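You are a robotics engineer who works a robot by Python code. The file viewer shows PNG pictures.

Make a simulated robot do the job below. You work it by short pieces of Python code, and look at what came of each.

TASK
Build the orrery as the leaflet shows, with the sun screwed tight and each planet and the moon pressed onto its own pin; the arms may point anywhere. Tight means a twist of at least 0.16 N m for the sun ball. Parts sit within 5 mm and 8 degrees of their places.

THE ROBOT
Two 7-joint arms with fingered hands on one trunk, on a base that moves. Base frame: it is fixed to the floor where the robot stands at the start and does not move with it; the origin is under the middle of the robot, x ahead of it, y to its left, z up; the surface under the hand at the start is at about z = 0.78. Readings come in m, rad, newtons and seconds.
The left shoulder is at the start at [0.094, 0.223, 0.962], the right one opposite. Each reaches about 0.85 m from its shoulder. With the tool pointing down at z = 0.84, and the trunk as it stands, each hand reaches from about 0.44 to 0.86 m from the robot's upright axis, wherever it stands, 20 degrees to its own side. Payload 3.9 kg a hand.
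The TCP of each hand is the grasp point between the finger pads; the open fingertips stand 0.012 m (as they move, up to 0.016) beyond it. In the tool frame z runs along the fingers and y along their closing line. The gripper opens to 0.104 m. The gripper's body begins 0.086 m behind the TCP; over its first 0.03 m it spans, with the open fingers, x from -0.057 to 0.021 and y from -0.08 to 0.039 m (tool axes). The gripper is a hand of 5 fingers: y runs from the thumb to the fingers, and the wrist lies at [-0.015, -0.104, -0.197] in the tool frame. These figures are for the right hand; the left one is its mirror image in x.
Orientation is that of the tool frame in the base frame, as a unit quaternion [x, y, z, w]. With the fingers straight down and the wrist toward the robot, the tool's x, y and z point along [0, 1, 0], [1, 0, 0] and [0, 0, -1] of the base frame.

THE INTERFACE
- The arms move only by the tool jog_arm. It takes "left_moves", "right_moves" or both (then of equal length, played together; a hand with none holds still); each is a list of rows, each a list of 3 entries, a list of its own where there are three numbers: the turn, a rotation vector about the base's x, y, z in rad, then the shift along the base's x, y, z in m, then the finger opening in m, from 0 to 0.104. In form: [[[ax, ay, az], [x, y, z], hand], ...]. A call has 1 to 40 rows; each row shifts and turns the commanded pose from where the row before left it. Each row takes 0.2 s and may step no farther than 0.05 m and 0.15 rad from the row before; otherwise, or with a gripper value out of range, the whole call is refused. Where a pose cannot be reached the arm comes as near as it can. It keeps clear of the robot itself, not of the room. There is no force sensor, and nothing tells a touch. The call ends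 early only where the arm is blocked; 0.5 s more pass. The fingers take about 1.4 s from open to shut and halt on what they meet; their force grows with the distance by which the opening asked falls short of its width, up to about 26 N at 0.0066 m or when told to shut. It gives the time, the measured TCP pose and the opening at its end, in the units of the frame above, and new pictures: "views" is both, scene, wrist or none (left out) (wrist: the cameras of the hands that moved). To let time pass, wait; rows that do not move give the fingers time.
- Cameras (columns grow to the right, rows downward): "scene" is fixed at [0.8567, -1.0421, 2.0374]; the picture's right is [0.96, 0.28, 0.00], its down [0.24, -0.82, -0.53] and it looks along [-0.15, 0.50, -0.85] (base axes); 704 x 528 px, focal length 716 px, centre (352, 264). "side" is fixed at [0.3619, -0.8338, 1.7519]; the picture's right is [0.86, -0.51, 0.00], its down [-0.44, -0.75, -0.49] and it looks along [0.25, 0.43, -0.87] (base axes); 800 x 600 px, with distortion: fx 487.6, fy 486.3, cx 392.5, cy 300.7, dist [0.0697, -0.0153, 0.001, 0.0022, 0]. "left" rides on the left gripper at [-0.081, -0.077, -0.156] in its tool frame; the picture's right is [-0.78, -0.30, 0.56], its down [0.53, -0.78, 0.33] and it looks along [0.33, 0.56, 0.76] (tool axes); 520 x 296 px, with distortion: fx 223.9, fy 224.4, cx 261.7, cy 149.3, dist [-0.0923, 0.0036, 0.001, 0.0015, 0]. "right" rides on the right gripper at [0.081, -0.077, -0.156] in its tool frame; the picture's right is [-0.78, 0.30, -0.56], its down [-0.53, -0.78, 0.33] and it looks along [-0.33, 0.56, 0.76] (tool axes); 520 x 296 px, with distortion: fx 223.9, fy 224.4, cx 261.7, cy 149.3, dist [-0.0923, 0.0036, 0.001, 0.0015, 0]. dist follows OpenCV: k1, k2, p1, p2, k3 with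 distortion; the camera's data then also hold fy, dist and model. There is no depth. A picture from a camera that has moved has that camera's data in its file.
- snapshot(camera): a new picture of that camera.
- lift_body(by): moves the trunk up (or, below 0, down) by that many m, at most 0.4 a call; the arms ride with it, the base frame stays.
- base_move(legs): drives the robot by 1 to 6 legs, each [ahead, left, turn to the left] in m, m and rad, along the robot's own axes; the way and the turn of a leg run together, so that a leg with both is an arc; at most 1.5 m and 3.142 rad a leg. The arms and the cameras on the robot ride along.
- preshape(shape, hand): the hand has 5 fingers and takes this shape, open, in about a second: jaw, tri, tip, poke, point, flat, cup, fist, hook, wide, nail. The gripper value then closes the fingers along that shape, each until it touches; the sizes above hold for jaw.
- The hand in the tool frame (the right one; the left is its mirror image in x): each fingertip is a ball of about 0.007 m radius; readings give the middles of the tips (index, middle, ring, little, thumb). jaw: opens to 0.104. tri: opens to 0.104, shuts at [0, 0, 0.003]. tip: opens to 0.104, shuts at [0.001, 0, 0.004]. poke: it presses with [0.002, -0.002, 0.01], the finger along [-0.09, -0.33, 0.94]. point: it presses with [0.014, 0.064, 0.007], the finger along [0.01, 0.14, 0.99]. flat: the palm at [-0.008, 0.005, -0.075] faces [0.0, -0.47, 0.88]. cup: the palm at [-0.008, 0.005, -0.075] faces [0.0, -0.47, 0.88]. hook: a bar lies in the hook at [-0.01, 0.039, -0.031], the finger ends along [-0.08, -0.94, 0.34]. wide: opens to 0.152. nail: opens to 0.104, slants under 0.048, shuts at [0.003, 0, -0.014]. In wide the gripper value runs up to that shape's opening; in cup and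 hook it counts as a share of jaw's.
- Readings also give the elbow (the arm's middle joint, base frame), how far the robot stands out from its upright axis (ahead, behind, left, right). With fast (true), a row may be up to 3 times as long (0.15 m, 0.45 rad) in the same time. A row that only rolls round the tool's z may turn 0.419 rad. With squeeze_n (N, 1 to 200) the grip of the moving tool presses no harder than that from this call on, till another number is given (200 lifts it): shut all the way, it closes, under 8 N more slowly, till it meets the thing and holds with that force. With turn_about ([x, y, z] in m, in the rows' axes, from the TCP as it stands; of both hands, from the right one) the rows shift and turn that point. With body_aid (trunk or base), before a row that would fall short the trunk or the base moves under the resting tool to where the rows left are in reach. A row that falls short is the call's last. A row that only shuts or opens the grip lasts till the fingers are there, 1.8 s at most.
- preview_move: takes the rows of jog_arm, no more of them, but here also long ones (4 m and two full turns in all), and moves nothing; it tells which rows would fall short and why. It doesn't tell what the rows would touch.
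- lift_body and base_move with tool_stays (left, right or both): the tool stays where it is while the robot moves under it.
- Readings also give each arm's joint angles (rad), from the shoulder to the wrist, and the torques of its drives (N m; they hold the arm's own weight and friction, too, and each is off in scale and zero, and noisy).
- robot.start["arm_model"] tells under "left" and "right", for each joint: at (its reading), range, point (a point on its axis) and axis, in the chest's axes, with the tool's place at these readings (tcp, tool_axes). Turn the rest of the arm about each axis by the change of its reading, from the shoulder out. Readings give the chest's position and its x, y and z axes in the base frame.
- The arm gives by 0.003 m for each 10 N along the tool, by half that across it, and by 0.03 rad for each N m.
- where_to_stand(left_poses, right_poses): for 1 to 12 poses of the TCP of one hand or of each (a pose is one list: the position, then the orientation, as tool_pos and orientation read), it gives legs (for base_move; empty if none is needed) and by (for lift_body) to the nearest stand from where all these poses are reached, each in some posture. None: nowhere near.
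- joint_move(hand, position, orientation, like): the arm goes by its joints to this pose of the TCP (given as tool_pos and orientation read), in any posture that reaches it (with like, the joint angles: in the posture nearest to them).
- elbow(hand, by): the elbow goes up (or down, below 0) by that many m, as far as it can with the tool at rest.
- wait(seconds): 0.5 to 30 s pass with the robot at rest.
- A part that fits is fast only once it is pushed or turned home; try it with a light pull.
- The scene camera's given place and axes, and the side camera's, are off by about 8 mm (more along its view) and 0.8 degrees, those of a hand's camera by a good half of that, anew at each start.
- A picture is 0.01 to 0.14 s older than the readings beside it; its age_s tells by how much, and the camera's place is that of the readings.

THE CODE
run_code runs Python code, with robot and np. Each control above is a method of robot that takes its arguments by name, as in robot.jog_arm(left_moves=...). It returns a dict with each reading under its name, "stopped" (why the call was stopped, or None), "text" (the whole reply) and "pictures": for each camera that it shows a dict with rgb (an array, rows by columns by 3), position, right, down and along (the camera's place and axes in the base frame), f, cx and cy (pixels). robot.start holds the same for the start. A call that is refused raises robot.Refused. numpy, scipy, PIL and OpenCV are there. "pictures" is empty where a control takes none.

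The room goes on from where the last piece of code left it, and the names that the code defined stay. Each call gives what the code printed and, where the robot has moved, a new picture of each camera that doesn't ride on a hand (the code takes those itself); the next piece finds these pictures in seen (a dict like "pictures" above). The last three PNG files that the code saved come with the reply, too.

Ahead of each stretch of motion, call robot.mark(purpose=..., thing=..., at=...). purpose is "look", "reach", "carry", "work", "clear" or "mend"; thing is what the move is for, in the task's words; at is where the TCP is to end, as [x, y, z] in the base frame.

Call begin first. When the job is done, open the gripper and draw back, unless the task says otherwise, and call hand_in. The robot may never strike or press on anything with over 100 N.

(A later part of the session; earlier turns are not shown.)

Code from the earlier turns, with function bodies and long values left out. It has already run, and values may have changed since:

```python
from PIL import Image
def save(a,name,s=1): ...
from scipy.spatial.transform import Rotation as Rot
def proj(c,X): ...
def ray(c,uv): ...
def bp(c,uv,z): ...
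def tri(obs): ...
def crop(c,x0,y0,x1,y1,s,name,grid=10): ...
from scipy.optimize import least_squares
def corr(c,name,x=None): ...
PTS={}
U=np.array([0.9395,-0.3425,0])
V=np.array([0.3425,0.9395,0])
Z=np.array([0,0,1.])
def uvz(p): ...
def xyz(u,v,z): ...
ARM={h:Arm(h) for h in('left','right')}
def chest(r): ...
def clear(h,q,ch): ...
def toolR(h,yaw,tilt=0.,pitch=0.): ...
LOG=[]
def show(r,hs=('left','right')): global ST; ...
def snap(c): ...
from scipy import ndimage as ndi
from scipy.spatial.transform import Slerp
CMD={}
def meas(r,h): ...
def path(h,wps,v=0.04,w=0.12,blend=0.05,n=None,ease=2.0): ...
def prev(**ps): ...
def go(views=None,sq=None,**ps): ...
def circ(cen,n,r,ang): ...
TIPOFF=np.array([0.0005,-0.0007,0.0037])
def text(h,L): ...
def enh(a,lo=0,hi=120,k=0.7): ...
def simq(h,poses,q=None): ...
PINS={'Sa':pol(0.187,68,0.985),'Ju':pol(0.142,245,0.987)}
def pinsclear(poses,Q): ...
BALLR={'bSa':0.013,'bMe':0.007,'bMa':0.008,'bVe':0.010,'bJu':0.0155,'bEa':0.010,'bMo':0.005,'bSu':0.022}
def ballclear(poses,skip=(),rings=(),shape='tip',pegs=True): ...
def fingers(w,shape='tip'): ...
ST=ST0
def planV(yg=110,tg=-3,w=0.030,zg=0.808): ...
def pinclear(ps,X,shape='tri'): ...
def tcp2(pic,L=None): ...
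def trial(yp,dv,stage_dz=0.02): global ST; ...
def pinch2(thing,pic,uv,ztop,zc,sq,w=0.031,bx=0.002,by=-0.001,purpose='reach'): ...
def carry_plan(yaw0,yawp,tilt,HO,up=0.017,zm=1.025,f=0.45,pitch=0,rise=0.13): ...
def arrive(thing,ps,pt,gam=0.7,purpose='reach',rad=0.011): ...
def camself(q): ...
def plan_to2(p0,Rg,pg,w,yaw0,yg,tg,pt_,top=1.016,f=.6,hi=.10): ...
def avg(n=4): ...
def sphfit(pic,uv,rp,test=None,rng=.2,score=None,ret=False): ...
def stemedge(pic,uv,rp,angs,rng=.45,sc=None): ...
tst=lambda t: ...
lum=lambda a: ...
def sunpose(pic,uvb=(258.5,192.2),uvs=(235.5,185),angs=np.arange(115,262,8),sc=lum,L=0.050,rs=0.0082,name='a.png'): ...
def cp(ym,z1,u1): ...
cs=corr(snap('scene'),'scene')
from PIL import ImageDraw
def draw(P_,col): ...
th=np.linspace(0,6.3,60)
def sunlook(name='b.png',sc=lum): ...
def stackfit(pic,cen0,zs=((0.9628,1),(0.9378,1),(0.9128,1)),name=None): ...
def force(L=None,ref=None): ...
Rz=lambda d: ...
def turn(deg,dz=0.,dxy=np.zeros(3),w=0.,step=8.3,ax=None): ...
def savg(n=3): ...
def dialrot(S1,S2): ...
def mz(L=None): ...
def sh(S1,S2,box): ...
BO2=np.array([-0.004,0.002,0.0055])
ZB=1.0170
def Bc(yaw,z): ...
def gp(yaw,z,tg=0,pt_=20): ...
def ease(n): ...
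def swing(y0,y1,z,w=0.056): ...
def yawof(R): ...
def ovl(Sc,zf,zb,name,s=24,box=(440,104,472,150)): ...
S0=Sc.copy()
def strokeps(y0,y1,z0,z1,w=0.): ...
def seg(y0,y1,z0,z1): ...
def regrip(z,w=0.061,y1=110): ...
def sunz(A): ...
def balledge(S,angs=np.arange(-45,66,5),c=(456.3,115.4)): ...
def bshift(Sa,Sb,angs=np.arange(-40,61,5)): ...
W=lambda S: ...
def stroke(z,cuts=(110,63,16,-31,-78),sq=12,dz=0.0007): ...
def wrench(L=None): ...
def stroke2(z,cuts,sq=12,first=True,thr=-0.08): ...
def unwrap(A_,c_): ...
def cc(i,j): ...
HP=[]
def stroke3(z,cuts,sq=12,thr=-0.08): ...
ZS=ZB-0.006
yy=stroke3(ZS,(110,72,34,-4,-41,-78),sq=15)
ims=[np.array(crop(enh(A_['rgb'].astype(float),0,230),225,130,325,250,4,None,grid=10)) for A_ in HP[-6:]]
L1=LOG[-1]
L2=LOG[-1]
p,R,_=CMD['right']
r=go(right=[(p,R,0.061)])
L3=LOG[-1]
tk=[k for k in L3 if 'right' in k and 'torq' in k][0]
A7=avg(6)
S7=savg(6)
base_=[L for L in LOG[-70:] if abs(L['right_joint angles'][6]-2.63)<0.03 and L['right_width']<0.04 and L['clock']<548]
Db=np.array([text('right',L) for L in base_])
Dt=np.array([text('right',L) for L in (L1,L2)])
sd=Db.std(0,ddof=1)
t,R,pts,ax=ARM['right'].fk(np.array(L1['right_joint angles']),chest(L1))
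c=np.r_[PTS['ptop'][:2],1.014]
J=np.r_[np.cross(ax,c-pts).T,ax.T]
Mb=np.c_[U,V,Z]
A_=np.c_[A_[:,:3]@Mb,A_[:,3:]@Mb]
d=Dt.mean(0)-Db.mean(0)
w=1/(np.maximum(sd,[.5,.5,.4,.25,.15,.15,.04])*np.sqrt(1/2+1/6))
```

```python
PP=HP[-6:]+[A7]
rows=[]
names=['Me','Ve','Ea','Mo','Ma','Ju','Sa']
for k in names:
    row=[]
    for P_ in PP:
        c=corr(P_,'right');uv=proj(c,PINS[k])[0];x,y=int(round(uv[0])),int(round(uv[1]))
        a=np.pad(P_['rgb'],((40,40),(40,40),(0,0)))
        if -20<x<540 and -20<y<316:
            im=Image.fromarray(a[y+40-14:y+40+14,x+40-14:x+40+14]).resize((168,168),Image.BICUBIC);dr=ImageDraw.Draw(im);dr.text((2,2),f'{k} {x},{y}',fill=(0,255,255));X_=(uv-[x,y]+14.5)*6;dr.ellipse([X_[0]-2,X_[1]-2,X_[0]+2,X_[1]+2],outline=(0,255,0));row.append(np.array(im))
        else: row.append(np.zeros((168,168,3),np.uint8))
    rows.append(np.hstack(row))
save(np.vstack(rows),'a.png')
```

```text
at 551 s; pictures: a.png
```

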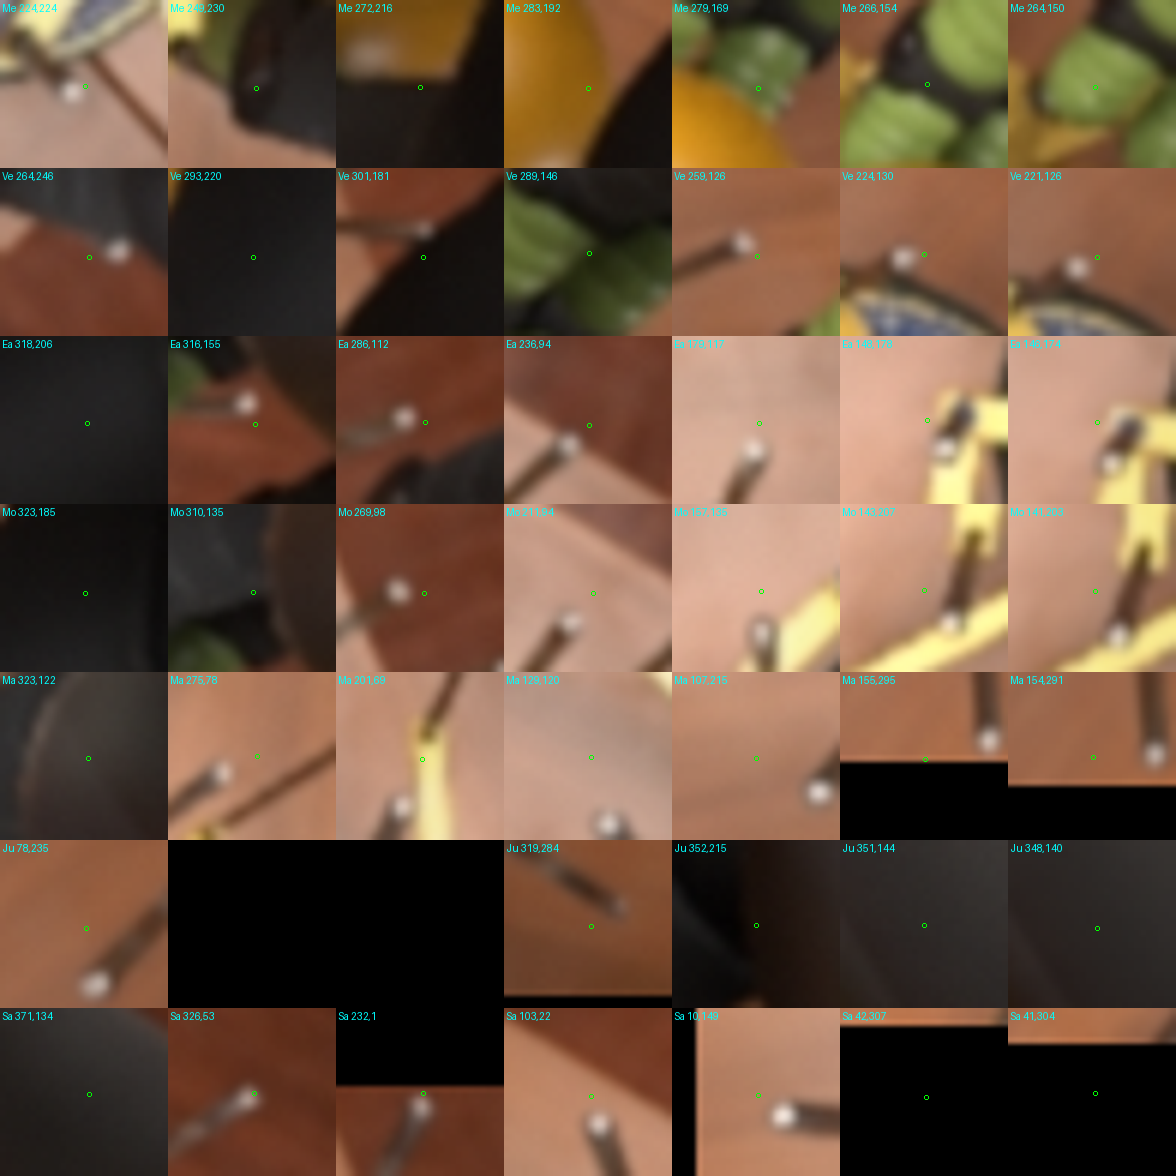

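```python
hits={'Me':{0:(72,92)},'Ve':{0:(118,250),2:(424,230),4:(744,242),5:(903,258),6:(1077,267)},'Ea':{1:(247,403),2:(404,417),3:(569,445),4:(754,451),5:(946,449),6:(1112,464)},
'Mo':{2:(399,591),3:(571,621),4:(762,632),5:(951,623),6:(1118,636)},'Ma':{1:(223,773),2:(403,805),3:(608,823),4:(819,792),5:(989,740),6:(1155,755)},'Ju':{0:(95,985),3:(621,907)},'Sa':{1:(248,1098),2:(421,1107),3:(598,1124),4:(783,1115)}}
def blob(a,uv,s=0.9,ch=2,r=1.5):
    v=ndi.gaussian_filter(a[...,ch].astype(float),s)-ndi.gaussian_filter(a[...,ch].astype(float),3*s);yy,xx=np.mgrid[-r:r:.05,-r:r:.05]
    z=ndi.map_coordinates(v,[uv[1]+yy,uv[0]+xx],order=3,mode='nearest');i=z.argmax();return np.array([uv[0]+xx.flat[i],uv[1]+yy.flat[i]])
PIN0=dict(PINS);OB={}
for i,k in enumerate(names):
    ob=[]
    for j,(X_,Y_) in hits[k].items():
        c=corr(PP[j],'right');u0=np.round(proj(c,PIN0[k])[0]);uv=u0+(np.array([X_-168*j,Y_-168*i])/6-14.5)
        ob.append((c,blob(PP[j]['rgb'],uv)))
    OB[k]=ob
    if len(ob)>1:
        X,e=tri(ob);d=X-PTS['ptop'];print(k,uvz(X),'r %.4f a %.1f'%(np.hypot(*d[:2]),np.degrees(np.arctan2(d@V,d@U))),[tuple(x) for x in e]);print('   scene',proj(cs,X)[0]+[-1,.05],blob(S7,proj(cs,X)[0]+[-1,.05],s=.6,r=2))
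print(blob(S7,(446.5,142),s=.6))
```

```text
Ve [0.8045 0.1744 0.9892] r 0.0616 a -19.0 [(-0.2, -0.1), (1.0, 0.8), (-0.7, 0.5), (-0.2, 0.7), (-0.3, -0.5)]
   scene [474.1887 145.4031] [474.9887 147.3531]
Ea [0.8152 0.2456 0.9883] r 0.0858 a 36.6 [(-0.3, 0.7), (0.3, 0.1), (-0.0, -0.9), (-0.3, 1.0), (-0.4, 1.3), (0.2, -1.0)]
   scene [498.2996 125.7038] [499.1496 127.0038]
Mo [0.8011 0.2647 0.9884] r 0.0891 a 52.0 [(0.1, 0.4), (-0.3, -0.7), (-0.4, 0.1), (0.1, 1.0), (0.6, -1.2)]
   scene [497.0964 116.5399] [498.0964 118.0399]
Ma [0.7461 0.3046 0.9886] r 0.1101 a 90.1 [(-0.3, 0.2), (-0.0, 0.1), (0.3, -1.0), (-0.6, 0.3), (0.2, 1.4), (0.5, -1.4)]
   scene [483.6503  92.2411] [485.2003  92.7911]
Ju [0.6886 0.0662 0.9901] r 0.1406 a -114.2 [(-0.1, -0.3), (0.2, -0.2)]
   scene [391.3784 151.9173] [391.6284 153.8673]
Sa [0.8097 0.3661 0.9877] r 0.1830 a 69.7 [(0.1, -0.0), (-0.2, 0.3), (0.1, -0.5), (0.1, 0.2)]
   scene [526.7529  88.6173] [525.4529  87.0173]
[445.05 141.7 ]
at 551 s; pictures: none, as the robot has not moved
```

```python
print({k:uvz(v).round(4) for k,v in PTS.items() if k.startswith('b')},BALLR)
```

```text
{'bEa': array([ 0.7087, -0.4864,  0.806 ]), 'bJu': array([ 0.7088, -0.4416,  0.8139]), 'bMa': array([ 0.7088, -0.3513,  0.8032]), 'bMe': array([ 0.7088, -0.3066,  0.8032]), 'bMo': array([ 0.7088, -0.5315,  0.8013]), 'bSa': array([ 0.7094, -0.2553,  0.8115]), 'bSu': array([ 0.708 , -0.5853,  0.84  ]), 'bVe': array([ 0.7095, -0.3965,  0.8062])} {'bSa': 0.013, 'bMe': 0.007, 'bMa': 0.008, 'bVe': 0.01, 'bJu': 0.0155, 'bEa': 0.01, 'bMo': 0.005, 'bSu': 0.022}
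at 551 s; pictures: none, as the robot has not moved
```

```python
print(TIPOFF)
Sx=savg(8);crop(enh(Sx,10,240),185,300,325,455,7,'a.png')
Sd=np.mean([snap('side')['rgb'].astype(float) for _ in range(6)],0);crop(enh(Sd,10,220),360,335,445,515,6,'b.png')
```

```text
[ 0.0005 -0.0007  0.0037]
at 551 s; pictures: a.png, b.png
```

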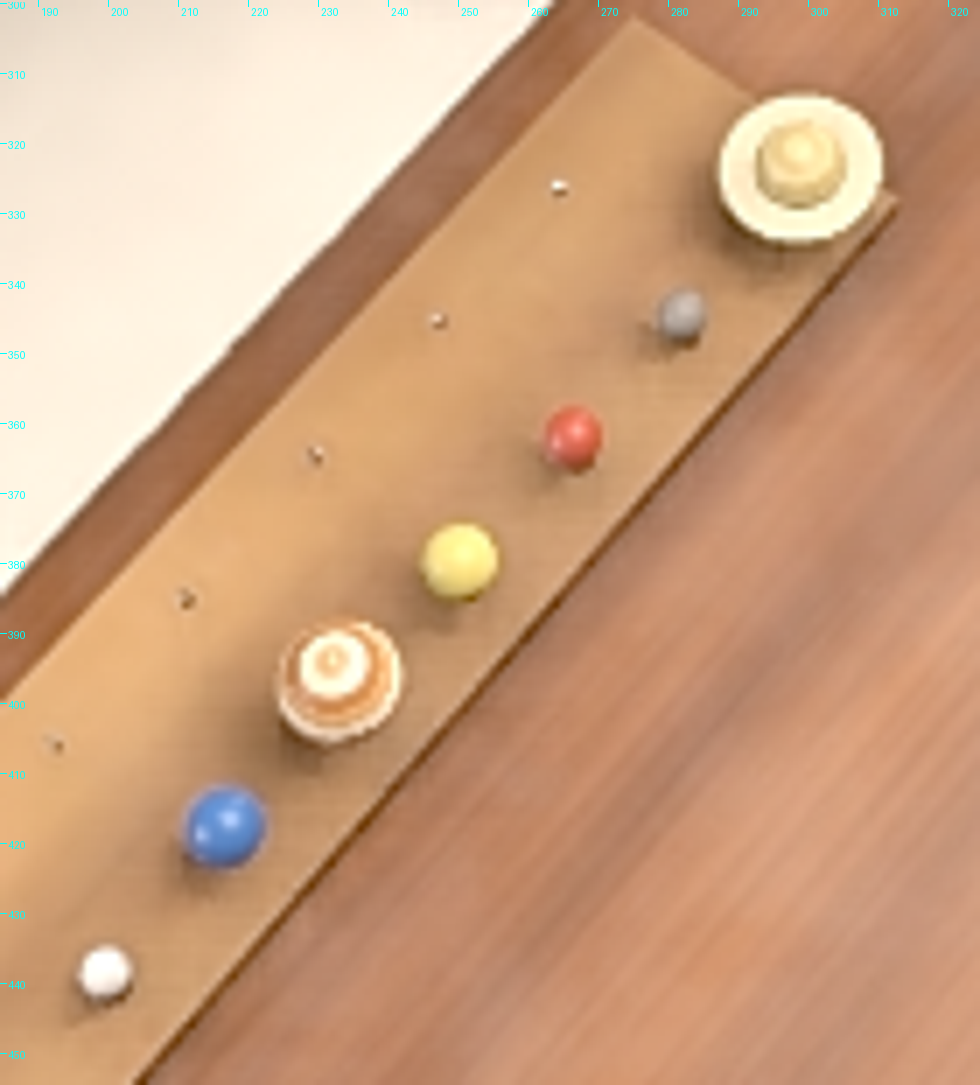

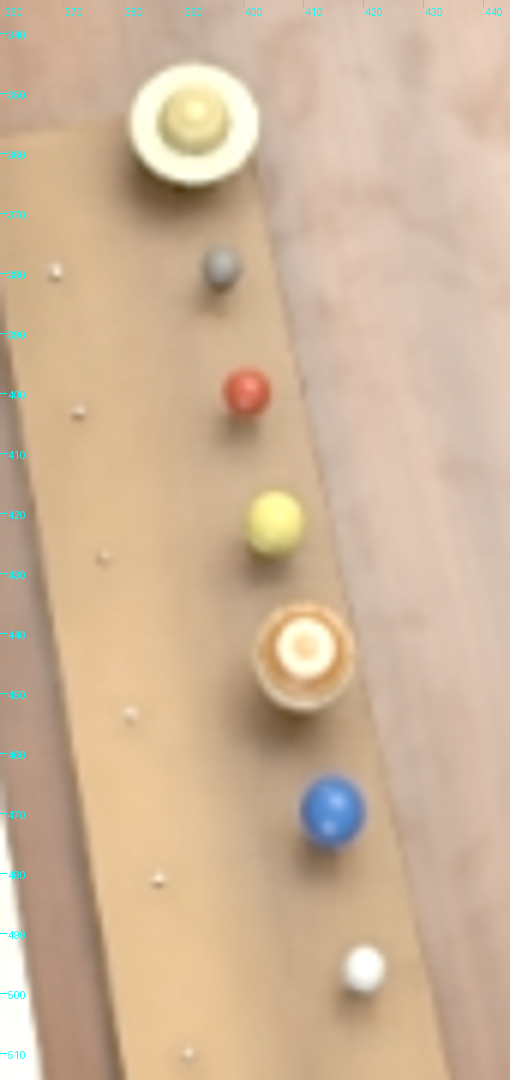

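```python
BALLR.pop('bSu',None)
XMe=bp(*OB['Me'][0],0.9888);d=XMe-PTS['ptop'];print(uvz(XMe),np.hypot(*d[:2]),np.degrees(np.arctan2(d@V,d@U)))
for k in names: PINS[k]=XMe if k=='Me' else tri(OB[k])[0]
PINS.pop('post',None)
SUN=np.r_[PTS['ptop'][:2],1.014]
# postures used earlier on the tray
for L in LOG:
    p,R=meas(L,'right');u=uvz(p)
    if u[2]<0.86 and u[1]<-0.25 and L['right_width']<0.025 and L['clock']>250:
        print(round(L['clock']),u,'yaw',round(yawof(R)),'z',uvz(R[:,2]).round(2),np.round(L['right_joint angles'],2),'clr %.3f'%clear('right',np.array(L['right_joint angles']),chest(L)))
print(ARM['right'].rng)
```

```text
[0.755  0.1543 0.9888] 0.04112320517082012 -77.75823414573006
265 [ 0.6707 -0.4667  0.8032] yaw 104 z [ 0.03  0.01 -1.  ] [ 0.52  1.53 -1.54  1.31  2.79 -0.9  -2.42] clr 0.028
268 [ 0.6707 -0.4654  0.8222] yaw 104 z [ 0.04  0.01 -1.  ] [ 0.53  1.59 -1.52  1.37  2.76 -0.9  -2.37] clr 0.037
288 [ 0.8006 -0.4297  0.7938] yaw 96 z [-0.  0. -1.] [ 0.49  1.16 -0.94  0.78  2.28 -1.24 -2.02] clr 0.032
289 [ 0.8012 -0.4298  0.8081] yaw 96 z [-0.  0. -1.] [ 0.48  1.2  -0.93  0.83  2.28 -1.23 -1.99] clr 0.038
309 [ 0.6608 -0.5111  0.8002] yaw 172 z [-0.02 -0.06 -1.  ] [ 0.41  1.37 -1.13  1.23  1.82 -1.48 -2.79] clr 0.027
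310 [ 0.6609 -0.5114  0.8123] yaw 172 z [-0.01 -0.06 -1.  ] [ 0.42  1.41 -1.12  1.27  1.83 -1.49 -2.77] clr 0.031
332 [ 0.3749 -0.3148  0.7949] yaw 110 z [ 0.05  0.02 -1.  ] [ 0.3   1.49 -1.24  1.79  2.3  -0.55 -1.93] clr 0.026
333 [ 0.3741 -0.3141  0.8085] yaw 110 z [ 0.05  0.02 -1.  ] [ 0.31  1.52 -1.23  1.83  2.29 -0.55 -1.9 ] clr 0.033
355 [ 0.6456 -0.5599  0.802 ] yaw 122 z [-0.04 -0.03 -1.  ] [ 0.57  1.46 -1.67  0.95  2.68 -1.28 -2.7 ] clr 0.037
357 [ 0.6463 -0.5601  0.8138] yaw 122 z [-0.04 -0.03 -1.  ] [ 0.58  1.5  -1.65  1.    2.65 -1.28 -2.68] clr 0.046
359 [ 0.646  -0.5602  0.8142] yaw 122 z [-0.04 -0.03 -1.  ] [ 0.58  1.5  -1.65  1.    2.65 -1.28 -2.68] clr 0.046
364 [ 0.64   -0.5803  0.8018] yaw 122 z [-0.05 -0.02 -1.  ] [ 0.52  1.45 -1.66  0.87  2.72 -1.32 -2.77] clr 0.036
365 [ 0.6414 -0.5801  0.8132] yaw 122 z [-0.05 -0.03 -1.  ] [ 0.53  1.48 -1.65  0.91  2.7  -1.32 -2.75] clr 0.044
[[-1.1519  2.9671]
 [-0.4014  2.5656]
 [-2.5656  2.5656]
 [ 0.0349  2.5133]
 [-2.8623  2.8623]
 [-2.0071  2.0071]
 [-3.002   3.002 ]]
at 551 s; pictures: none, as the robot has not moved
```

```python
qn=None
for L in LOG:
    p,R=meas(L,'right')
    if 350<L['clock']<356: qn=np.array(L['right_joint angles'])
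ch=chest(ST);A=ARM['right']
q0=np.array(LOG[-8]['right_joint angles']);print(q0)
def line(pa,Ra,pb,Rb,n,w=0.03):
    sl=Slerp([0,1],Rot.from_matrix([Ra,Rb]));return [(pa+(pb-pa)*t,sl(t).as_matrix(),w) for t in np.linspace(0,1,n+1)[1:]]
t0,R0=A.fk(q0,ch)[:2]
def trypick(k,yaw,tg,pt_):
    Rg=toolR('right',yaw,tg,pt_);pg=PTS[k]-Rg@TIPOFF;pm=xyz(0.78,-0.12,1.05);Rm=toolR('right',(72+yaw)/2,tg,pt_)
    ps=line(t0,R0,pm,Rm,8)+line(pm,Rm,pg+[0,0,.09],Rg,8)+line(pg+[0,0,.09],Rg,pg,Rg,3)
    Q,cl=simq('right',ps,q0);w=2*BALLR[k]+0.012
    bc=ballclear([(pg+[0,0,dz],Rg,w) for dz in (0,.01,.02)],skip=(k,))
    mg=np.minimum(Q-A.rng[:,0],A.rng[:,1]-Q).min()
    return cl.min(),bc[0],mg,camself(Q[-1]),Q[-1]
for k in ['bMe']:
    for tg,pt_ in [(0,0),(-12,0),(12,0),(0,10),(-12,10)]:
        for yaw in (0,20,45,70,100,125,145,165,180):
            c_,b_,m_,cs_,q_=trypick(k,yaw,tg,pt_)
            if c_>0.005: print(k,yaw,tg,pt_,'cl %.3f ball %.3f jm %.2f cam %.2f'%(c_,b_,m_,cs_),q_.round(2))
```

```text
[ 1.491  0.051 -1.471  0.803  1.642 -1.351 -0.689]
bMe 70 0 0 cl 0.012 ball -0.001 jm 0.41 cam 0.11 [ 0.98  1.53 -1.85  1.75  2.45 -0.26 -1.43]
bMe 100 0 0 cl 0.048 ball -0.001 jm 0.47 cam 0.10 [ 0.83  1.43 -1.59  1.56  2.39 -0.71 -1.78]
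bMe 125 0 0 cl 0.058 ball 0.005 jm 0.63 cam 0.09 [ 0.8   1.32 -1.46  1.44  2.23 -1.05 -1.99]
bMe 145 0 0 cl 0.059 ball 0.013 jm 0.60 cam 0.09 [ 0.83  1.24 -1.42  1.37  2.08 -1.28 -2.17]
bMe 165 0 0 cl 0.061 ball 0.015 jm 0.41 cam 0.09 [ 0.86  1.16 -1.41  1.35  1.92 -1.45 -2.35]
bMe 180 0 0 cl 0.060 ball 0.014 jm 0.30 cam 0.10 [ 0.89  1.12 -1.43  1.36  1.8  -1.55 -2.5 ]
bMe 100 -12 0 cl 0.019 ball 0.000 jm 0.31 cam 0.11 [ 0.97  1.51 -1.83  1.7   2.56 -0.45 -2.07]
bMe 125 -12 0 cl 0.050 ball 0.007 jm 0.46 cam 0.11 [ 0.84  1.42 -1.6   1.54  2.4  -0.83 -2.26]
bMe 145 -12 0 cl 0.057 ball 0.015 jm 0.59 cam 0.10 [ 0.81  1.33 -1.48  1.44  2.24 -1.1  -2.41]
bMe 165 -12 0 cl 0.059 ball 0.022 jm 0.42 cam 0.10 [ 0.82  1.24 -1.42  1.37  2.08 -1.33 -2.59]
bMe 180 -12 0 cl 0.060 ball 0.023 jm 0.28 cam 0.10 [ 0.84  1.18 -1.4   1.34  1.95 -1.47 -2.72]
bMe 45 12 0 cl 0.013 ball 0.010 jm 0.05 cam 0.11 [ 1.01  1.54 -1.94  1.75  2.81 -0.14 -1.33]
bMe 70 12 0 cl 0.039 ball 0.001 jm 0.29 cam 0.11 [ 0.81  1.46 -1.63  1.58  2.58 -0.55 -1.43]
bMe 100 12 0 cl 0.054 ball -0.002 jm 0.53 cam 0.09 [ 0.76  1.32 -1.44  1.39  2.33 -0.99 -1.62]
bMe 125 12 0 cl 0.057 ball 0.003 jm 0.60 cam 0.08 [ 0.81  1.2  -1.39  1.29  2.13 -1.29 -1.82]
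bMe 145 12 0 cl 0.056 ball 0.006 jm 0.41 cam 0.07 [ 0.86  1.12 -1.4   1.26  1.97 -1.46 -2.  ]
bMe 165 12 0 cl 0.055 ball 0.005 jm 0.27 cam 0.08 [ 0.9   1.06 -1.43  1.29  1.81 -1.58 -2.17]
bMe 180 12 0 cl 0.057 ball 0.003 jm 0.18 cam 0.08 [ 0.93  1.03 -1.47  1.35  1.69 -1.65 -2.3 ]
bMe 20 0 10 cl 0.009 ball 0.019 jm 0.34 cam 0.11 [ 1.06  1.5  -1.91  1.98  0.47 -0.58  1.31]
bMe 45 0 10 cl 0.022 ball 0.006 jm 0.42 cam 0.11 [ 1.04  1.51 -1.86  1.89  0.9  -0.36  0.5 ]
bMe 70 0 10 cl 0.024 ball -0.005 jm 0.52 cam 0.11 [ 0.99  1.49 -1.78  1.79  1.68 -0.4  -0.64]
bMe 100 0 10 cl 0.044 ball -0.006 jm 0.63 cam 0.11 [ 0.94  1.42 -1.66  1.67  2.   -0.68 -1.39]
bMe 125 0 10 cl 0.062 ball 0.002 jm 0.62 cam 0.10 [ 0.92  1.35 -1.57  1.59  1.98 -0.93 -1.75]
bMe 145 0 10 cl 0.065 ball 0.010 jm 0.62 cam 0.09 [ 0.92  1.3  -1.54  1.56  1.91 -1.11 -1.99]
bMe 165 0 10 cl 0.067 ball 0.013 jm 0.54 cam 0.09 [ 0.93  1.25 -1.53  1.55  1.8  -1.26 -2.22]
bMe 180 0 10 cl 0.067 ball 0.014 jm 0.45 cam 0.10 [ 0.94  1.22 -1.53  1.56  1.71 -1.35 -2.39]
bMe 100 -12 10 cl 0.009 ball -0.004 jm 0.46 cam 0.11 [ 1.02  1.5  -1.83  1.81  1.86 -0.39 -1.36]
bMe 125 -12 10 cl 0.047 ball 0.004 jm 0.55 cam 0.11 [ 0.96  1.45 -1.71  1.7   2.08 -0.66 -1.95]
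bMe 145 -12 10 cl 0.058 ball 0.014 jm 0.63 cam 0.11 [ 0.92  1.4  -1.62  1.63  2.06 -0.89 -2.23]
bMe 165 -12 10 cl 0.063 ball 0.021 jm 0.53 cam 0.11 [ 0.91  1.34 -1.56  1.57  1.98 -1.1  -2.47]
bMe 180 -12 10 cl 0.065 ball 0.022 jm 0.36 cam 0.11 [ 0.91  1.29 -1.53  1.54  1.89 -1.23 -2.64]
at 551 s; pictures: none, as the robot has not moved
```

```python
def sunclear(ps,shape='tip',extra=()):
    out=[]
    for p,R,w in ps:
        C,r_=fingers(w if w>0 else 0.02,shape);C=p+C@R.T
        d=(np.linalg.norm(C-SUN,axis=1)-r_-0.021).min()
        for X,rr in extra: d=min(d,(np.linalg.norm(C-X,axis=1)-r_-rr).min())
        out.append(d)
    return np.array(out)
p0,R0_,_=CMD['right']
ps1=path('right',[(p0+[0,0,0.045],None,0.066),(xyz(0.765,0.13,1.09),toolR('right',-20,0,12),0.075)],v=0.03,w=0.14,blend=0.025)
Q,cl=simq('right',ps1);print(len(ps1),cl.min(),sunclear(ps1,'tri').round(3),Q[-1].round(2))
sv=CMD['right'];CMD['right']=list(ps1[-1])
Rg=toolR('right',145,0,0);pg=PTS['bMe']-Rg@TIPOFF+[0,0,0.024]
ps2=path('right',[(xyz(0.775,-0.05,1.08),toolR('right',62,0,6),0.05),(xyz(0.75,-0.24,0.99),toolR('right',125,0,0),0.03),(pg+[0,0,.06],Rg,0.028),(pg,None,None)],v=0.042,w=0.135,blend=0.05)
CMD['right']=sv
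Q2,cl2=simq('right',ps2,Q[-1]);print(len(ps2),cl2.min().round(3),np.abs(Q2[:,5]).min().round(2),min(camself(q) for q in Q2).round(3),Q2[-1].round(2),pinsclear(ps2,Q2).min().round(3),ballclear(ps2))
prev(right=ps1+ps2)
```

```text
10 0.15054366553574403 [0.01  0.016 0.027 0.039 0.042 0.045 0.05  0.057 0.065 0.07 ] [ 1.71  0.24 -1.63  1.3   1.29 -1.71  1.86]
25 0.085 1.03 0.069 [ 1.1   1.28 -1.72  1.43  2.17 -1.24 -2.17] 0.095 (0.0175, 'bMe', 3, 24)
every row is in reach
right fingertips at the last pose, as now bent (base frame): [[0.532, -0.5, 0.826], [0.546, -0.492, 0.826], [0.585, -0.519, 0.886], [0.596, -0.513, 0.892], [0.582, -0.559, 0.827]]
at 551 s; pictures: scene, side
```

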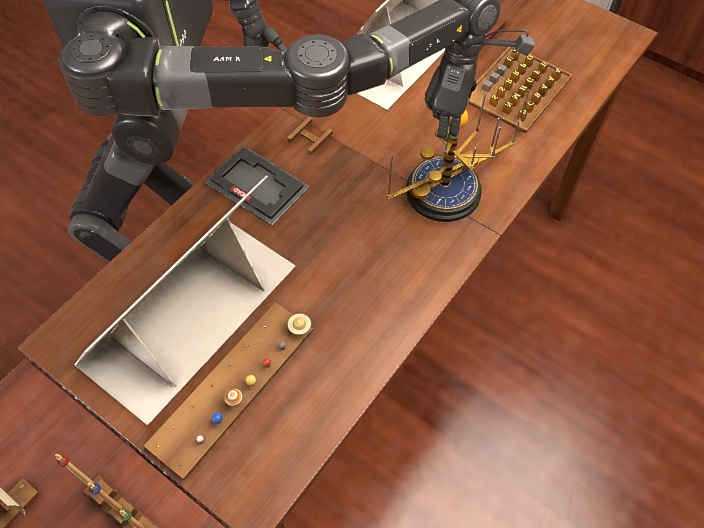

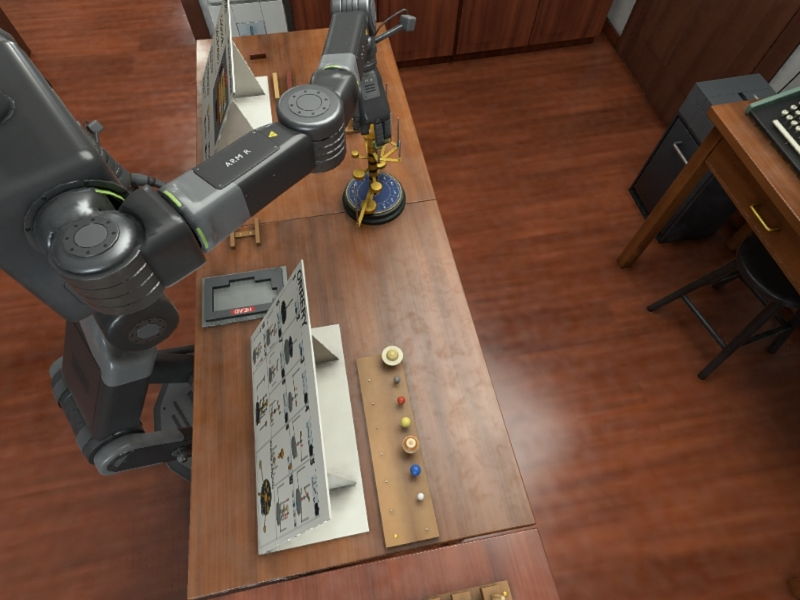

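```python
ps1=path('right',[(p0+[0,0,0.045],None,0.066),(xyz(0.765,0.13,1.08),toolR('right',-20,-8,12),0.075)],v=0.03,w=0.14,blend=0.025)
Q,cl=simq('right',ps1);print([round(camself(q),3) for q in Q],sunclear(ps1,'tri').min())
sv=CMD['right'];CMD['right']=list(ps1[-1])
ps2=path('right',[(xyz(0.77,-0.03,1.06),toolR('right',62,-14,10),0.05),(xyz(0.75,-0.24,0.96),toolR('right',125,-10,6),0.03),(pg+[0,0,.05],Rg,0.028),(pg,None,None)],v=0.042,w=0.135,blend=0.05)
CMD['right']=sv
Q2,cl2=simq('right',ps2,Q[-1]);print(len(ps2),cl2.min().round(3),np.abs(Q2[:,5]).min().round(2),[round(camself(q),3) for q in Q2],Q2[-1].round(2),pinsclear(ps2,Q2).min().round(3),ballclear(ps2))
assert min(camself(q) for q in np.r_[Q,Q2])>0.078 and cl2.min()>0.03
robot.mark(purpose='clear',thing='sun ball',at=ps1[-1][0].tolist())
r=go(right=ps1,views='wrist');R120=r['pictures']['right']
robot.mark(purpose='reach',thing='Mercury ball',at=ps2[-1][0].tolist())
r=robot.preshape(shape='tip',hand='right');show(r,['right'])
pic=arrive('Mercury ball',ps2,PTS['bMe'],rad=0.007)
```

```text
[0.108, 0.108, 0.108, 0.108, 0.108, 0.108, 0.108, 0.108, 0.108, 0.108] 0.010164998116755388
25 0.093 0.9 [0.108, 0.108, 0.108, 0.108, 0.108, 0.108, 0.108, 0.108, 0.108, 0.108, 0.108, 0.108, 0.108, 0.108, 0.108, 0.107, 0.103, 0.098, 0.093, 0.089, 0.086, 0.085, 0.087, 0.091, 0.094] [ 1.25  1.27 -1.92  1.43  2.23 -1.2  -2.2 ] 0.086 (0.0175, 'bMe', 3, 24)
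right meas-cmd uvz [ 0.2066  0.4771 -2.2   ] mm [ 0.0028 -0.0047 -0.0079]
clock 553.2 stopped None
right uvz [0.7652 0.1305 1.0778] w 0.0761 q [ 1.67  0.13 -1.66  1.13  1.29 -1.78  1.77] el [ 0.6646 -0.1349  1.2995] clr 0.184
["right joints allow a turn about the tool's z of: [0.698, -2.618]"]
clock 554.1 stopped None
right uvz [0.7651 0.1305 1.0775] w 0.0904 q [ 1.67  0.13 -1.66  1.12  1.3  -1.78  1.77] el [ 0.6646 -0.1349  1.2995] clr 0.183
25 cl 0.099 minq6 0.87 [ 1.22  1.24 -1.93  1.4   2.25 -1.18 -2.23]
right meas-cmd uvz [-1.5734  2.4202  0.5077] mm [-0.0037  0.0048 -0.0073]
clock 560.3 stopped None
right uvz [ 0.707  -0.3034  0.8314] w 0.0289 q [ 1.15  1.24 -1.83  1.4   2.21 -1.19 -2.19] el [ 0.6055 -0.4866  1.2179] clr 0.096
["right joints allow a turn about the tool's z of: [1.396, -1.745]"]
[-0.09  0.08 -0.34 -0.01 -0.31  0.11 -0.13] tcp2 [ 0.7071 -0.3037  0.8302]
at 560 s; pictures: scene, side, a.png, b.png
```

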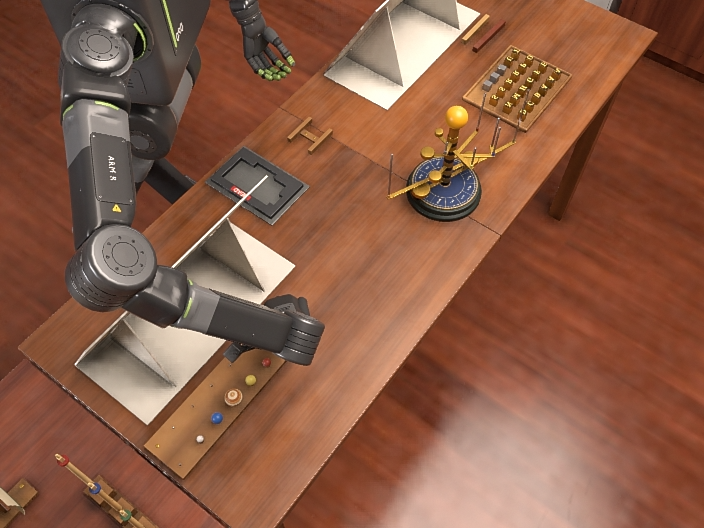

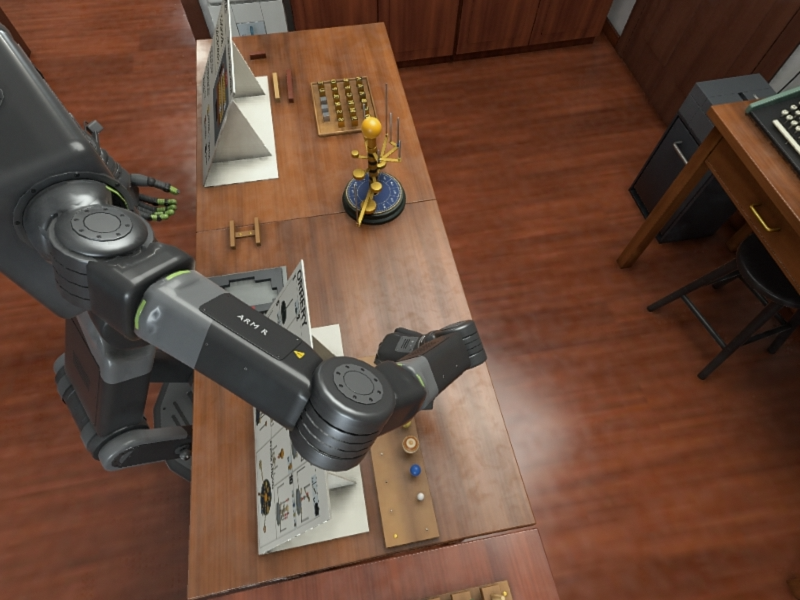

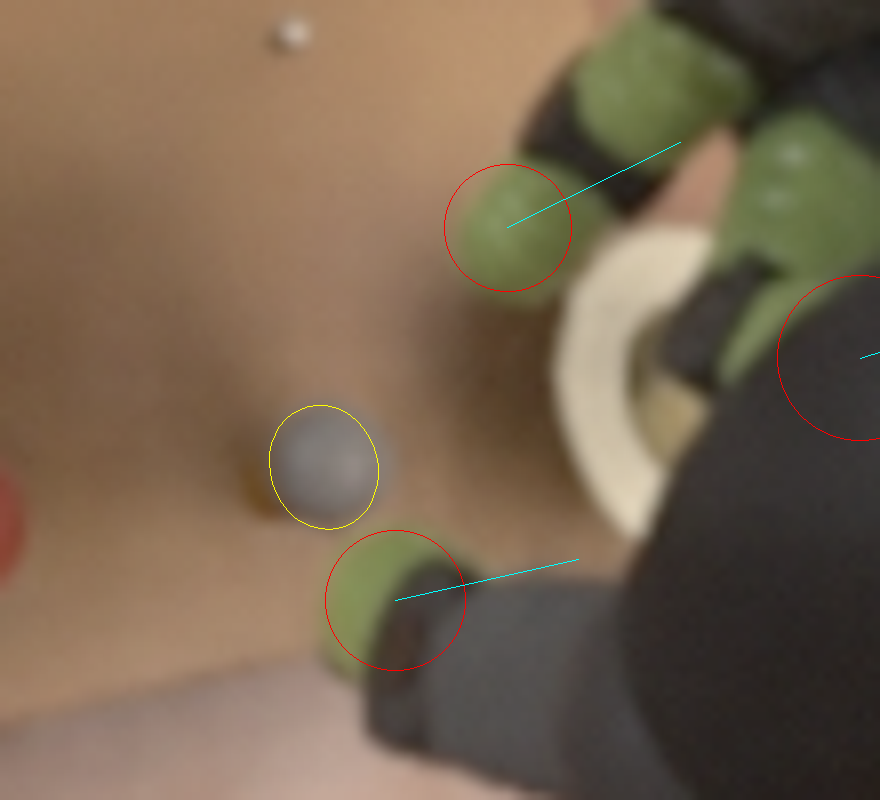

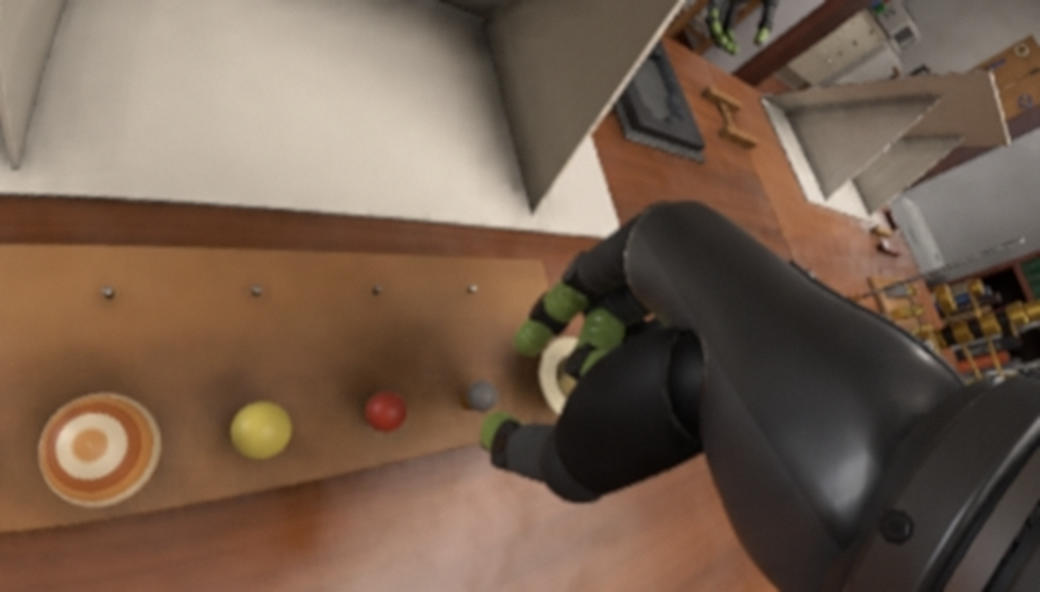

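```python
R121=avg(6);L121=LOG[-1];print(ST['right_fingertips'])
cand=[(k,v) for k,v in list(globals().items()) if k[0]=='R' and k[1:].isdigit() and isinstance(v,dict) and 'rgb' in v and v['rgb'].shape[1]==520]
BK=['bSa','bMe','bMa','bVe','bJu','bEa','bMo']
use=[]
for k,v in cand:
    u=uvz(v['position'])
    if u[1]<-0.05 and u[0]>0.5:
        c=corr(v,'right');uv=proj(c,np.array([PTS[b] for b in BK]));ins=[(0<x<520 and 0<y<296) for x,y in uv]
        if sum(ins)>=3: use.append(k);print(k,u.round(3),sum(ins))
ims=[]
for k in use:
    im=Image.fromarray(globals()[k]['rgb']).resize((312,178));ImageDraw.Draw(im).text((3,3),k,fill=(0,255,255));ims.append(np.array(im))
while len(ims)%5: ims.append(ims[0]*0)
save(np.vstack([np.hstack(ims[i:i+5]) for i in range(0,len(ims),5)]),'a.png')
```

```text
[[0.0014, 0.0213, 0.004], [-0.0081, -0.0033, -0.0474], [-0.0252, -0.0072, -0.0541], [-0.0363, -0.0083, -0.0621], [0.0002, -0.0223, 0.0027]]
R5 [ 0.629 -0.222  1.495] 5
R6 [ 0.629 -0.222  1.495] 5
R7 [ 0.738 -0.321  1.253] 5
R9 [ 0.705 -0.337  0.975] 3
R10 [ 0.705 -0.338  0.976] 3
R11 [ 0.705 -0.337  0.986] 3
R33 [ 0.702 -0.389  0.977] 3
R34 [ 0.703 -0.391  0.977] 4
R46 [ 0.67  -0.473  0.979] 5
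R47 [ 0.674 -0.47   0.976] 5
R61 [ 0.622 -0.549  0.972] 7
R62 [ 0.605 -0.565  0.955] 7
R63 [ 0.603 -0.562  0.956] 7
R64 [ 0.603 -0.56   0.974] 7
R69 [ 0.725 -0.513  1.044] 7
R70 [ 0.726 -0.514  0.953] 7
R71 [ 0.728 -0.515  0.95 ] 7
R72 [ 0.727 -0.515  0.963] 7
R73 [ 0.727 -0.515  0.963] 7
R78 [ 0.726 -0.595  0.964] 7
R79 [ 0.728 -0.592  0.96 ] 7
R80 [ 0.727 -0.592  0.975] 7
R95 [ 0.616 -0.669  0.966] 7
R96 [ 0.624 -0.665  0.962] 7
R97 [ 0.625 -0.663  0.974] 7
R98 [ 0.625 -0.663  0.974] 7
R99 [ 0.625 -0.663  0.975] 7
R100 [ 0.629 -0.677  0.963] 7
R101 [ 0.617 -0.684  0.961] 7
R102 [ 0.619 -0.686  0.971] 7
R121 [ 0.724 -0.414  0.985] 5
R122 [ 0.633 -0.659  1.008] 7
R123 [ 0.632 -0.66   1.028] 7
at 560 s; pictures: a.png
```

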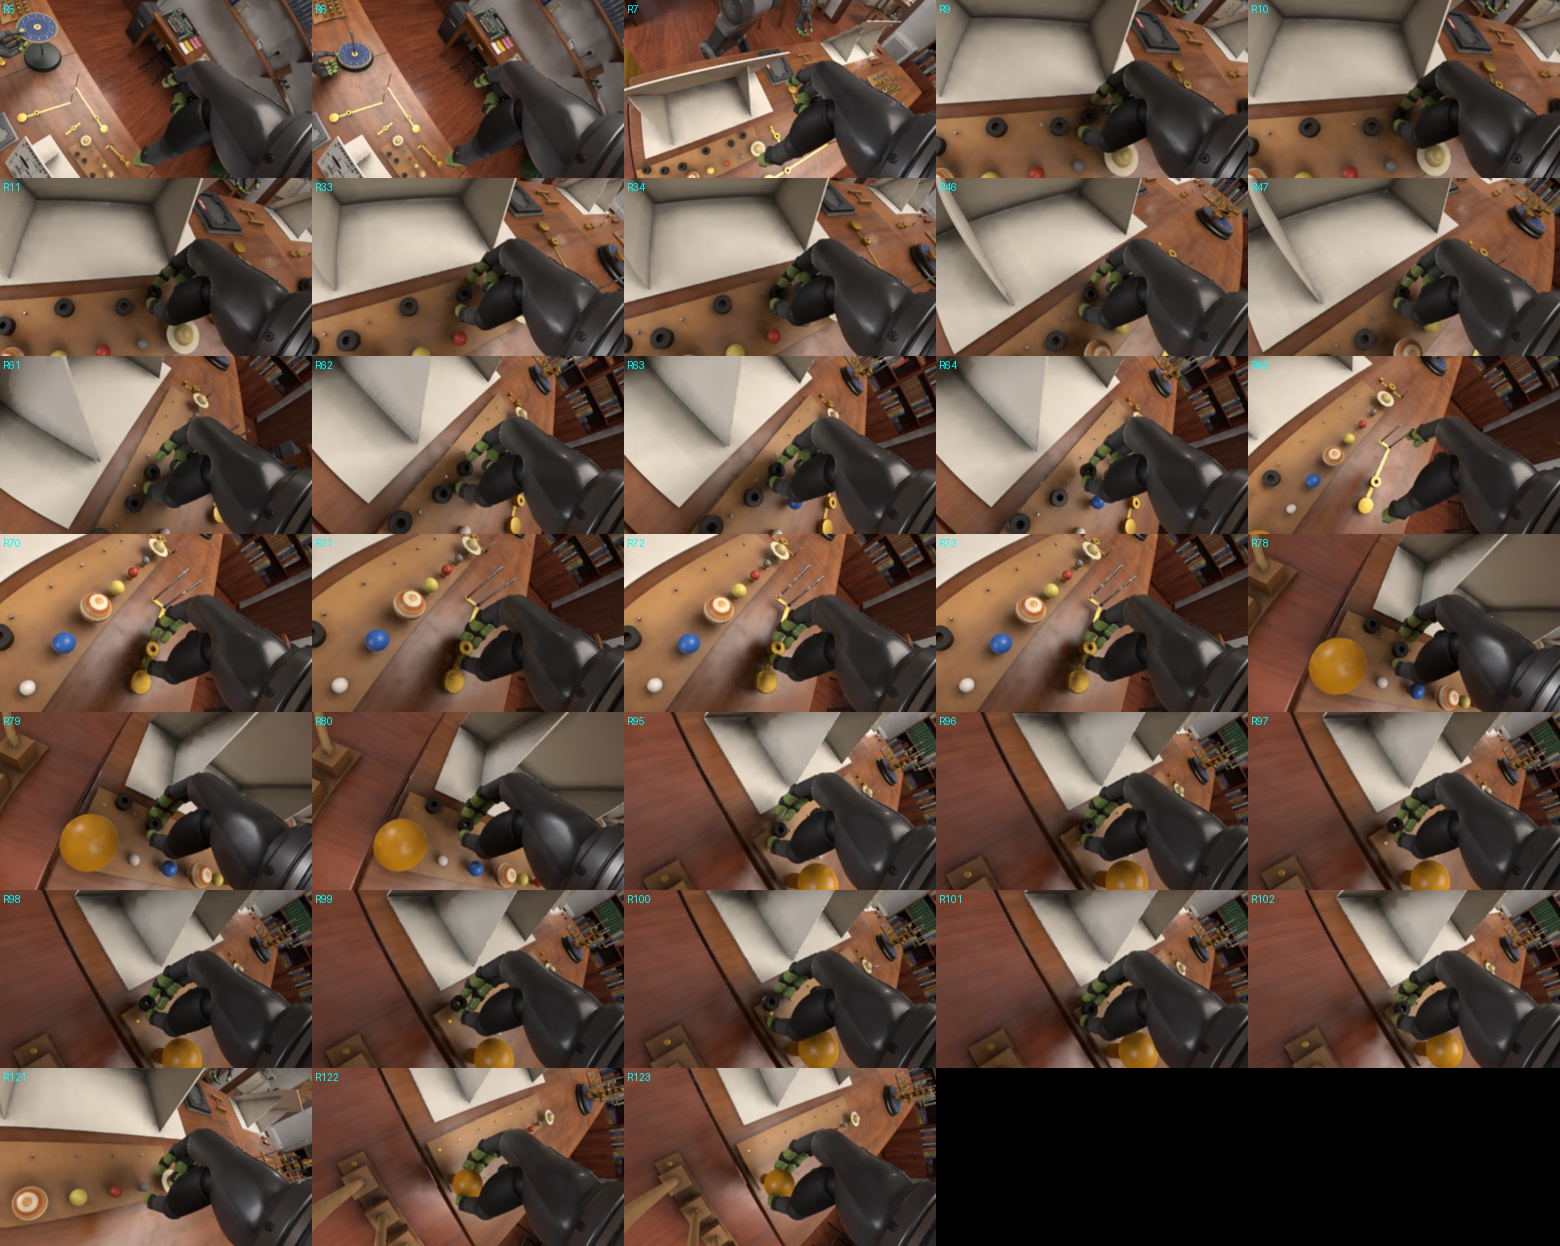

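```python
def ballfit(pic,X,r,test=None,rng=2.5,it=2,cam='right',uv0=None,rp0=None,dbg=None):
    c=corr(pic,cam) if cam=='right' else pic;a=ndi.gaussian_filter(pic['rgb'].astype(float),(.5,.5,0));o=np.array(c['position'])
    d=X-o;dist=np.linalg.norm(d);d/=dist;al=np.arcsin(r/dist)
    if uv0 is not None: d=np.array(ray(c,uv0)).ravel()[-3:];d/=np.linalg.norm(d)
    f=c['f'];H,Wd=a.shape[:2]
    for k in range(it):
        e1=np.array(c['right'])-d*(d@c['right']);e1/=np.linalg.norm(e1);e2=np.cross(d,e1);D=[];rg=(rng if k==0 else 1.3)/f
        for t in np.linspace(0,2*np.pi,60,endpoint=False):
            if test and not test(np.degrees(t)): continue
            aa=np.linspace(al-rg,al+rg,61);dd=np.cos(aa)[:,None]*d+np.sin(aa)[:,None]*(np.cos(t)*e1+np.sin(t)*e2);uv=proj(c,o+dd)
            if uv.min()<1 or uv[:,0].max()>Wd-2 or uv[:,1].max()>H-2: continue
            v=np.array([ndi.map_coordinates(a[...,j],uv.T[::-1],order=3) for j in range(3)]);v=v-0.7*v.mean(0);gq=np.linalg.norm(np.gradient(v,axis=1),axis=0);i=gq.argmax()
            if 0<i<60: D.append(dd[i])
        if len(D)<12: return None
        D=np.array(D);F=lambda x:(np.arccos(np.clip(D@((d+x[0]*e1+x[1]*e2)/np.linalg.norm(d+x[0]*e1+x[1]*e2)),-1,1))-x[2])*f
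        s_=least_squares(F,[0,0,al],loss='cauchy',f_scale=.25,x_scale=1e-3);d=d+s_.x[0]*e1+s_.x[1]*e2;d/=np.linalg.norm(d);al=s_.x[2]
    return dict(c=c,uv=proj(c,o+d)[0],al=al,n=int((np.abs(s_.fun)<.35).sum()),o=o,d=d,pts=proj(c,o+D))
vis={'R9':['bMe','bMa'],'R11':['bMe','bMa'],'R33':['bMa'],'R34':['bMa'],'R69':BK[1:],'R70':BK[1:],'R71':BK[1:],'R72':BK[1:],'R78':['bMo','bEa'],'R79':['bMo','bEa','bJu'],'R80':['bMo','bEa','bJu'],'R121':['bMe','bMa','bVe','bJu'],'R7':BK[1:5]}
BO={b:[] for b in BK}
for k,bs in vis.items():
    for b in bs:
        o=ballfit(globals()[k],PTS[b],BALLR[b],rng=3)
        if o and o['n']>=25: o['k']=k;BO[b].append(o)
BNEW={}
for b in BK[1:]:
    X,e=tri([(o['c'],o['uv']) for o in BO[b]]);rr=[np.sin(o['al'])*np.linalg.norm(X-o['o'])*1000 for o in BO[b]];BNEW[b]=X
    print(b,uvz(X),uvz(PTS[b]),'r',np.round(rr,1),[(o['k'],o['n'],tuple(x)) for o,x in zip(BO[b],e)])
```

```text
bMe [ 0.7096 -0.3062  0.8045] [ 0.7088 -0.3066  0.8032] r [6.8 6.9 6.7 6.9 6.8 6.8 6.8 6.4] [('R9', 57, (-0.1, -0.2)), ('R11', 58, (-2.8, -0.1)), ('R69', 52, (0.6, -0.5)), ('R70', 60, (0.2, 0.7)), ('R71', 59, (-0.2, -0.0)), ('R72', 58, (-0.2, 0.1)), ('R121', 55, (0.7, 0.7)), ('R7', 51, (0.5, -0.7))]
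bMa [ 0.7096 -0.351   0.8055] [ 0.7088 -0.3513  0.8032] r [7.7 7.8 7.7 7.7 7.6 7.7 7.7 7.6 7.6 7.2] [('R9', 32, (-0.2, -0.5)), ('R11', 34, (-2.7, -0.8)), ('R33', 53, (0.8, -0.0)), ('R34', 51, (0.5, 2.3)), ('R69', 54, (0.6, -0.8)), ('R70', 54, (0.2, 0.8)), ('R71', 56, (-0.4, 0.2)), ('R72', 55, (-0.4, 0.3)), ('R121', 49, (0.5, 0.7)), ('R7', 60, (0.3, -1.1))]
bVe [ 0.7098 -0.3968  0.8082] [ 0.7095 -0.3965  0.8062] r [9.2 9.5 9.4 9.4 9.3 8.9] [('R69', 36, (0.4, -0.5)), ('R70', 50, (0.7, 0.5)), ('R71', 47, (-0.3, -0.1)), ('R72', 47, (-0.2, 0.3)), ('R121', 59, (-0.9, 1.2)), ('R7', 60, (-0.1, -0.8))]
bJu [ 0.7097 -0.4416  0.8166] [ 0.7088 -0.4416  0.8139] r [15.1 15.2 15.7 15.6 15.7] [('R69', 27, (1.2, -0.5)), ('R79', 28, (0.0, -0.6)), ('R80', 35, (-0.7, 1.0)), ('R121', 60, (-2.1, 0.7)), ('R7', 27, (0.1, -0.9))]
bEa [ 0.7095 -0.487   0.8113] [ 0.7087 -0.4864  0.806 ] r [9.5 9.6 9.5 9.6 9.5 9.5 9.5] [('R69', 60, (-0.3, -0.9)), ('R70', 51, (-0.2, -0.2)), ('R71', 53, (-1.9, -0.8)), ('R72', 53, (-1.4, -0.4)), ('R78', 43, (0.6, 3.3)), ('R79', 48, (-0.3, -0.2)), ('R80', 48, (-1.1, 0.5))]
bMo [ 0.7095 -0.5312  0.8064] [ 0.7088 -0.5315  0.8013] r [5.8 5.9 5.8 5.9 5.8 5.8 5.8] [('R69', 60, (-0.4, -1.1)), ('R70', 60, (-0.1, -0.4)), ('R71', 60, (-2.3, -0.4)), ('R72', 60, (-1.3, -0.6)), ('R78', 54, (0.7, 3.6)), ('R79', 54, (-0.7, -0.3)), ('R80', 53, (-1.2, 0.5))]
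at 560 s; pictures: none, as the robot has not moved
```

```python
def tile(pic,uv,h=14,s=10,lo=0,hi=200,lines=(),txt=''):
    x,y=int(round(uv[0])),int(round(uv[1]));a=np.pad(enh(pic['rgb'].astype(float),lo,hi),((40,40),(40,40),(0,0)))
    im=Image.fromarray(a[y+40-h:y+40+h,x+40-h:x+40+h]).resize((2*h*s,2*h*s),Image.BICUBIC);dr=ImageDraw.Draw(im);dr.text((2,2),f'{txt} {x},{y}',fill=(0,255,255))
    for L_,col in lines: dr.line([tuple((q_-[x-h-.5,y-h-.5])*s) for q_ in L_],fill=col)
    return np.array(im)
def balltile(o,b,hs,h=14,s=10,hi=200):
    X=o['o']+o['d']*np.linalg.norm(BNEW[b]-o['o']);ln=[]
    for hh,col in zip(hs,[(255,0,0),(0,255,0),(0,255,255)]): ln.append((proj(o['c'],circ(X-[0,0,hh],Z,0.0035,th)),col))
    return tile(globals()[o['k']],o['uv'],h,s,hi=hi,lines=ln,txt=o['k']+b)
rows=[]
for b,ks in [('bMe',['R121','R70','R71','R72','R9']),('bMa',['R121','R70','R71','R72','R69']),('bVe',['R121','R70','R71','R72','R69'])]:
    rows.append(np.hstack([balltile([o for o in BO[b] if o['k']==k][0],b,()) for k in ks]))
rows.append(np.hstack([balltile([o for o in BO['bMe'] if o['k']==k][0],'bMe',(0.012,0.016)) for k in ['R121','R70','R71','R72','R9']]))
save(np.vstack(rows),'a.png')
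```

```text
at 560 s; pictures: a.png
```

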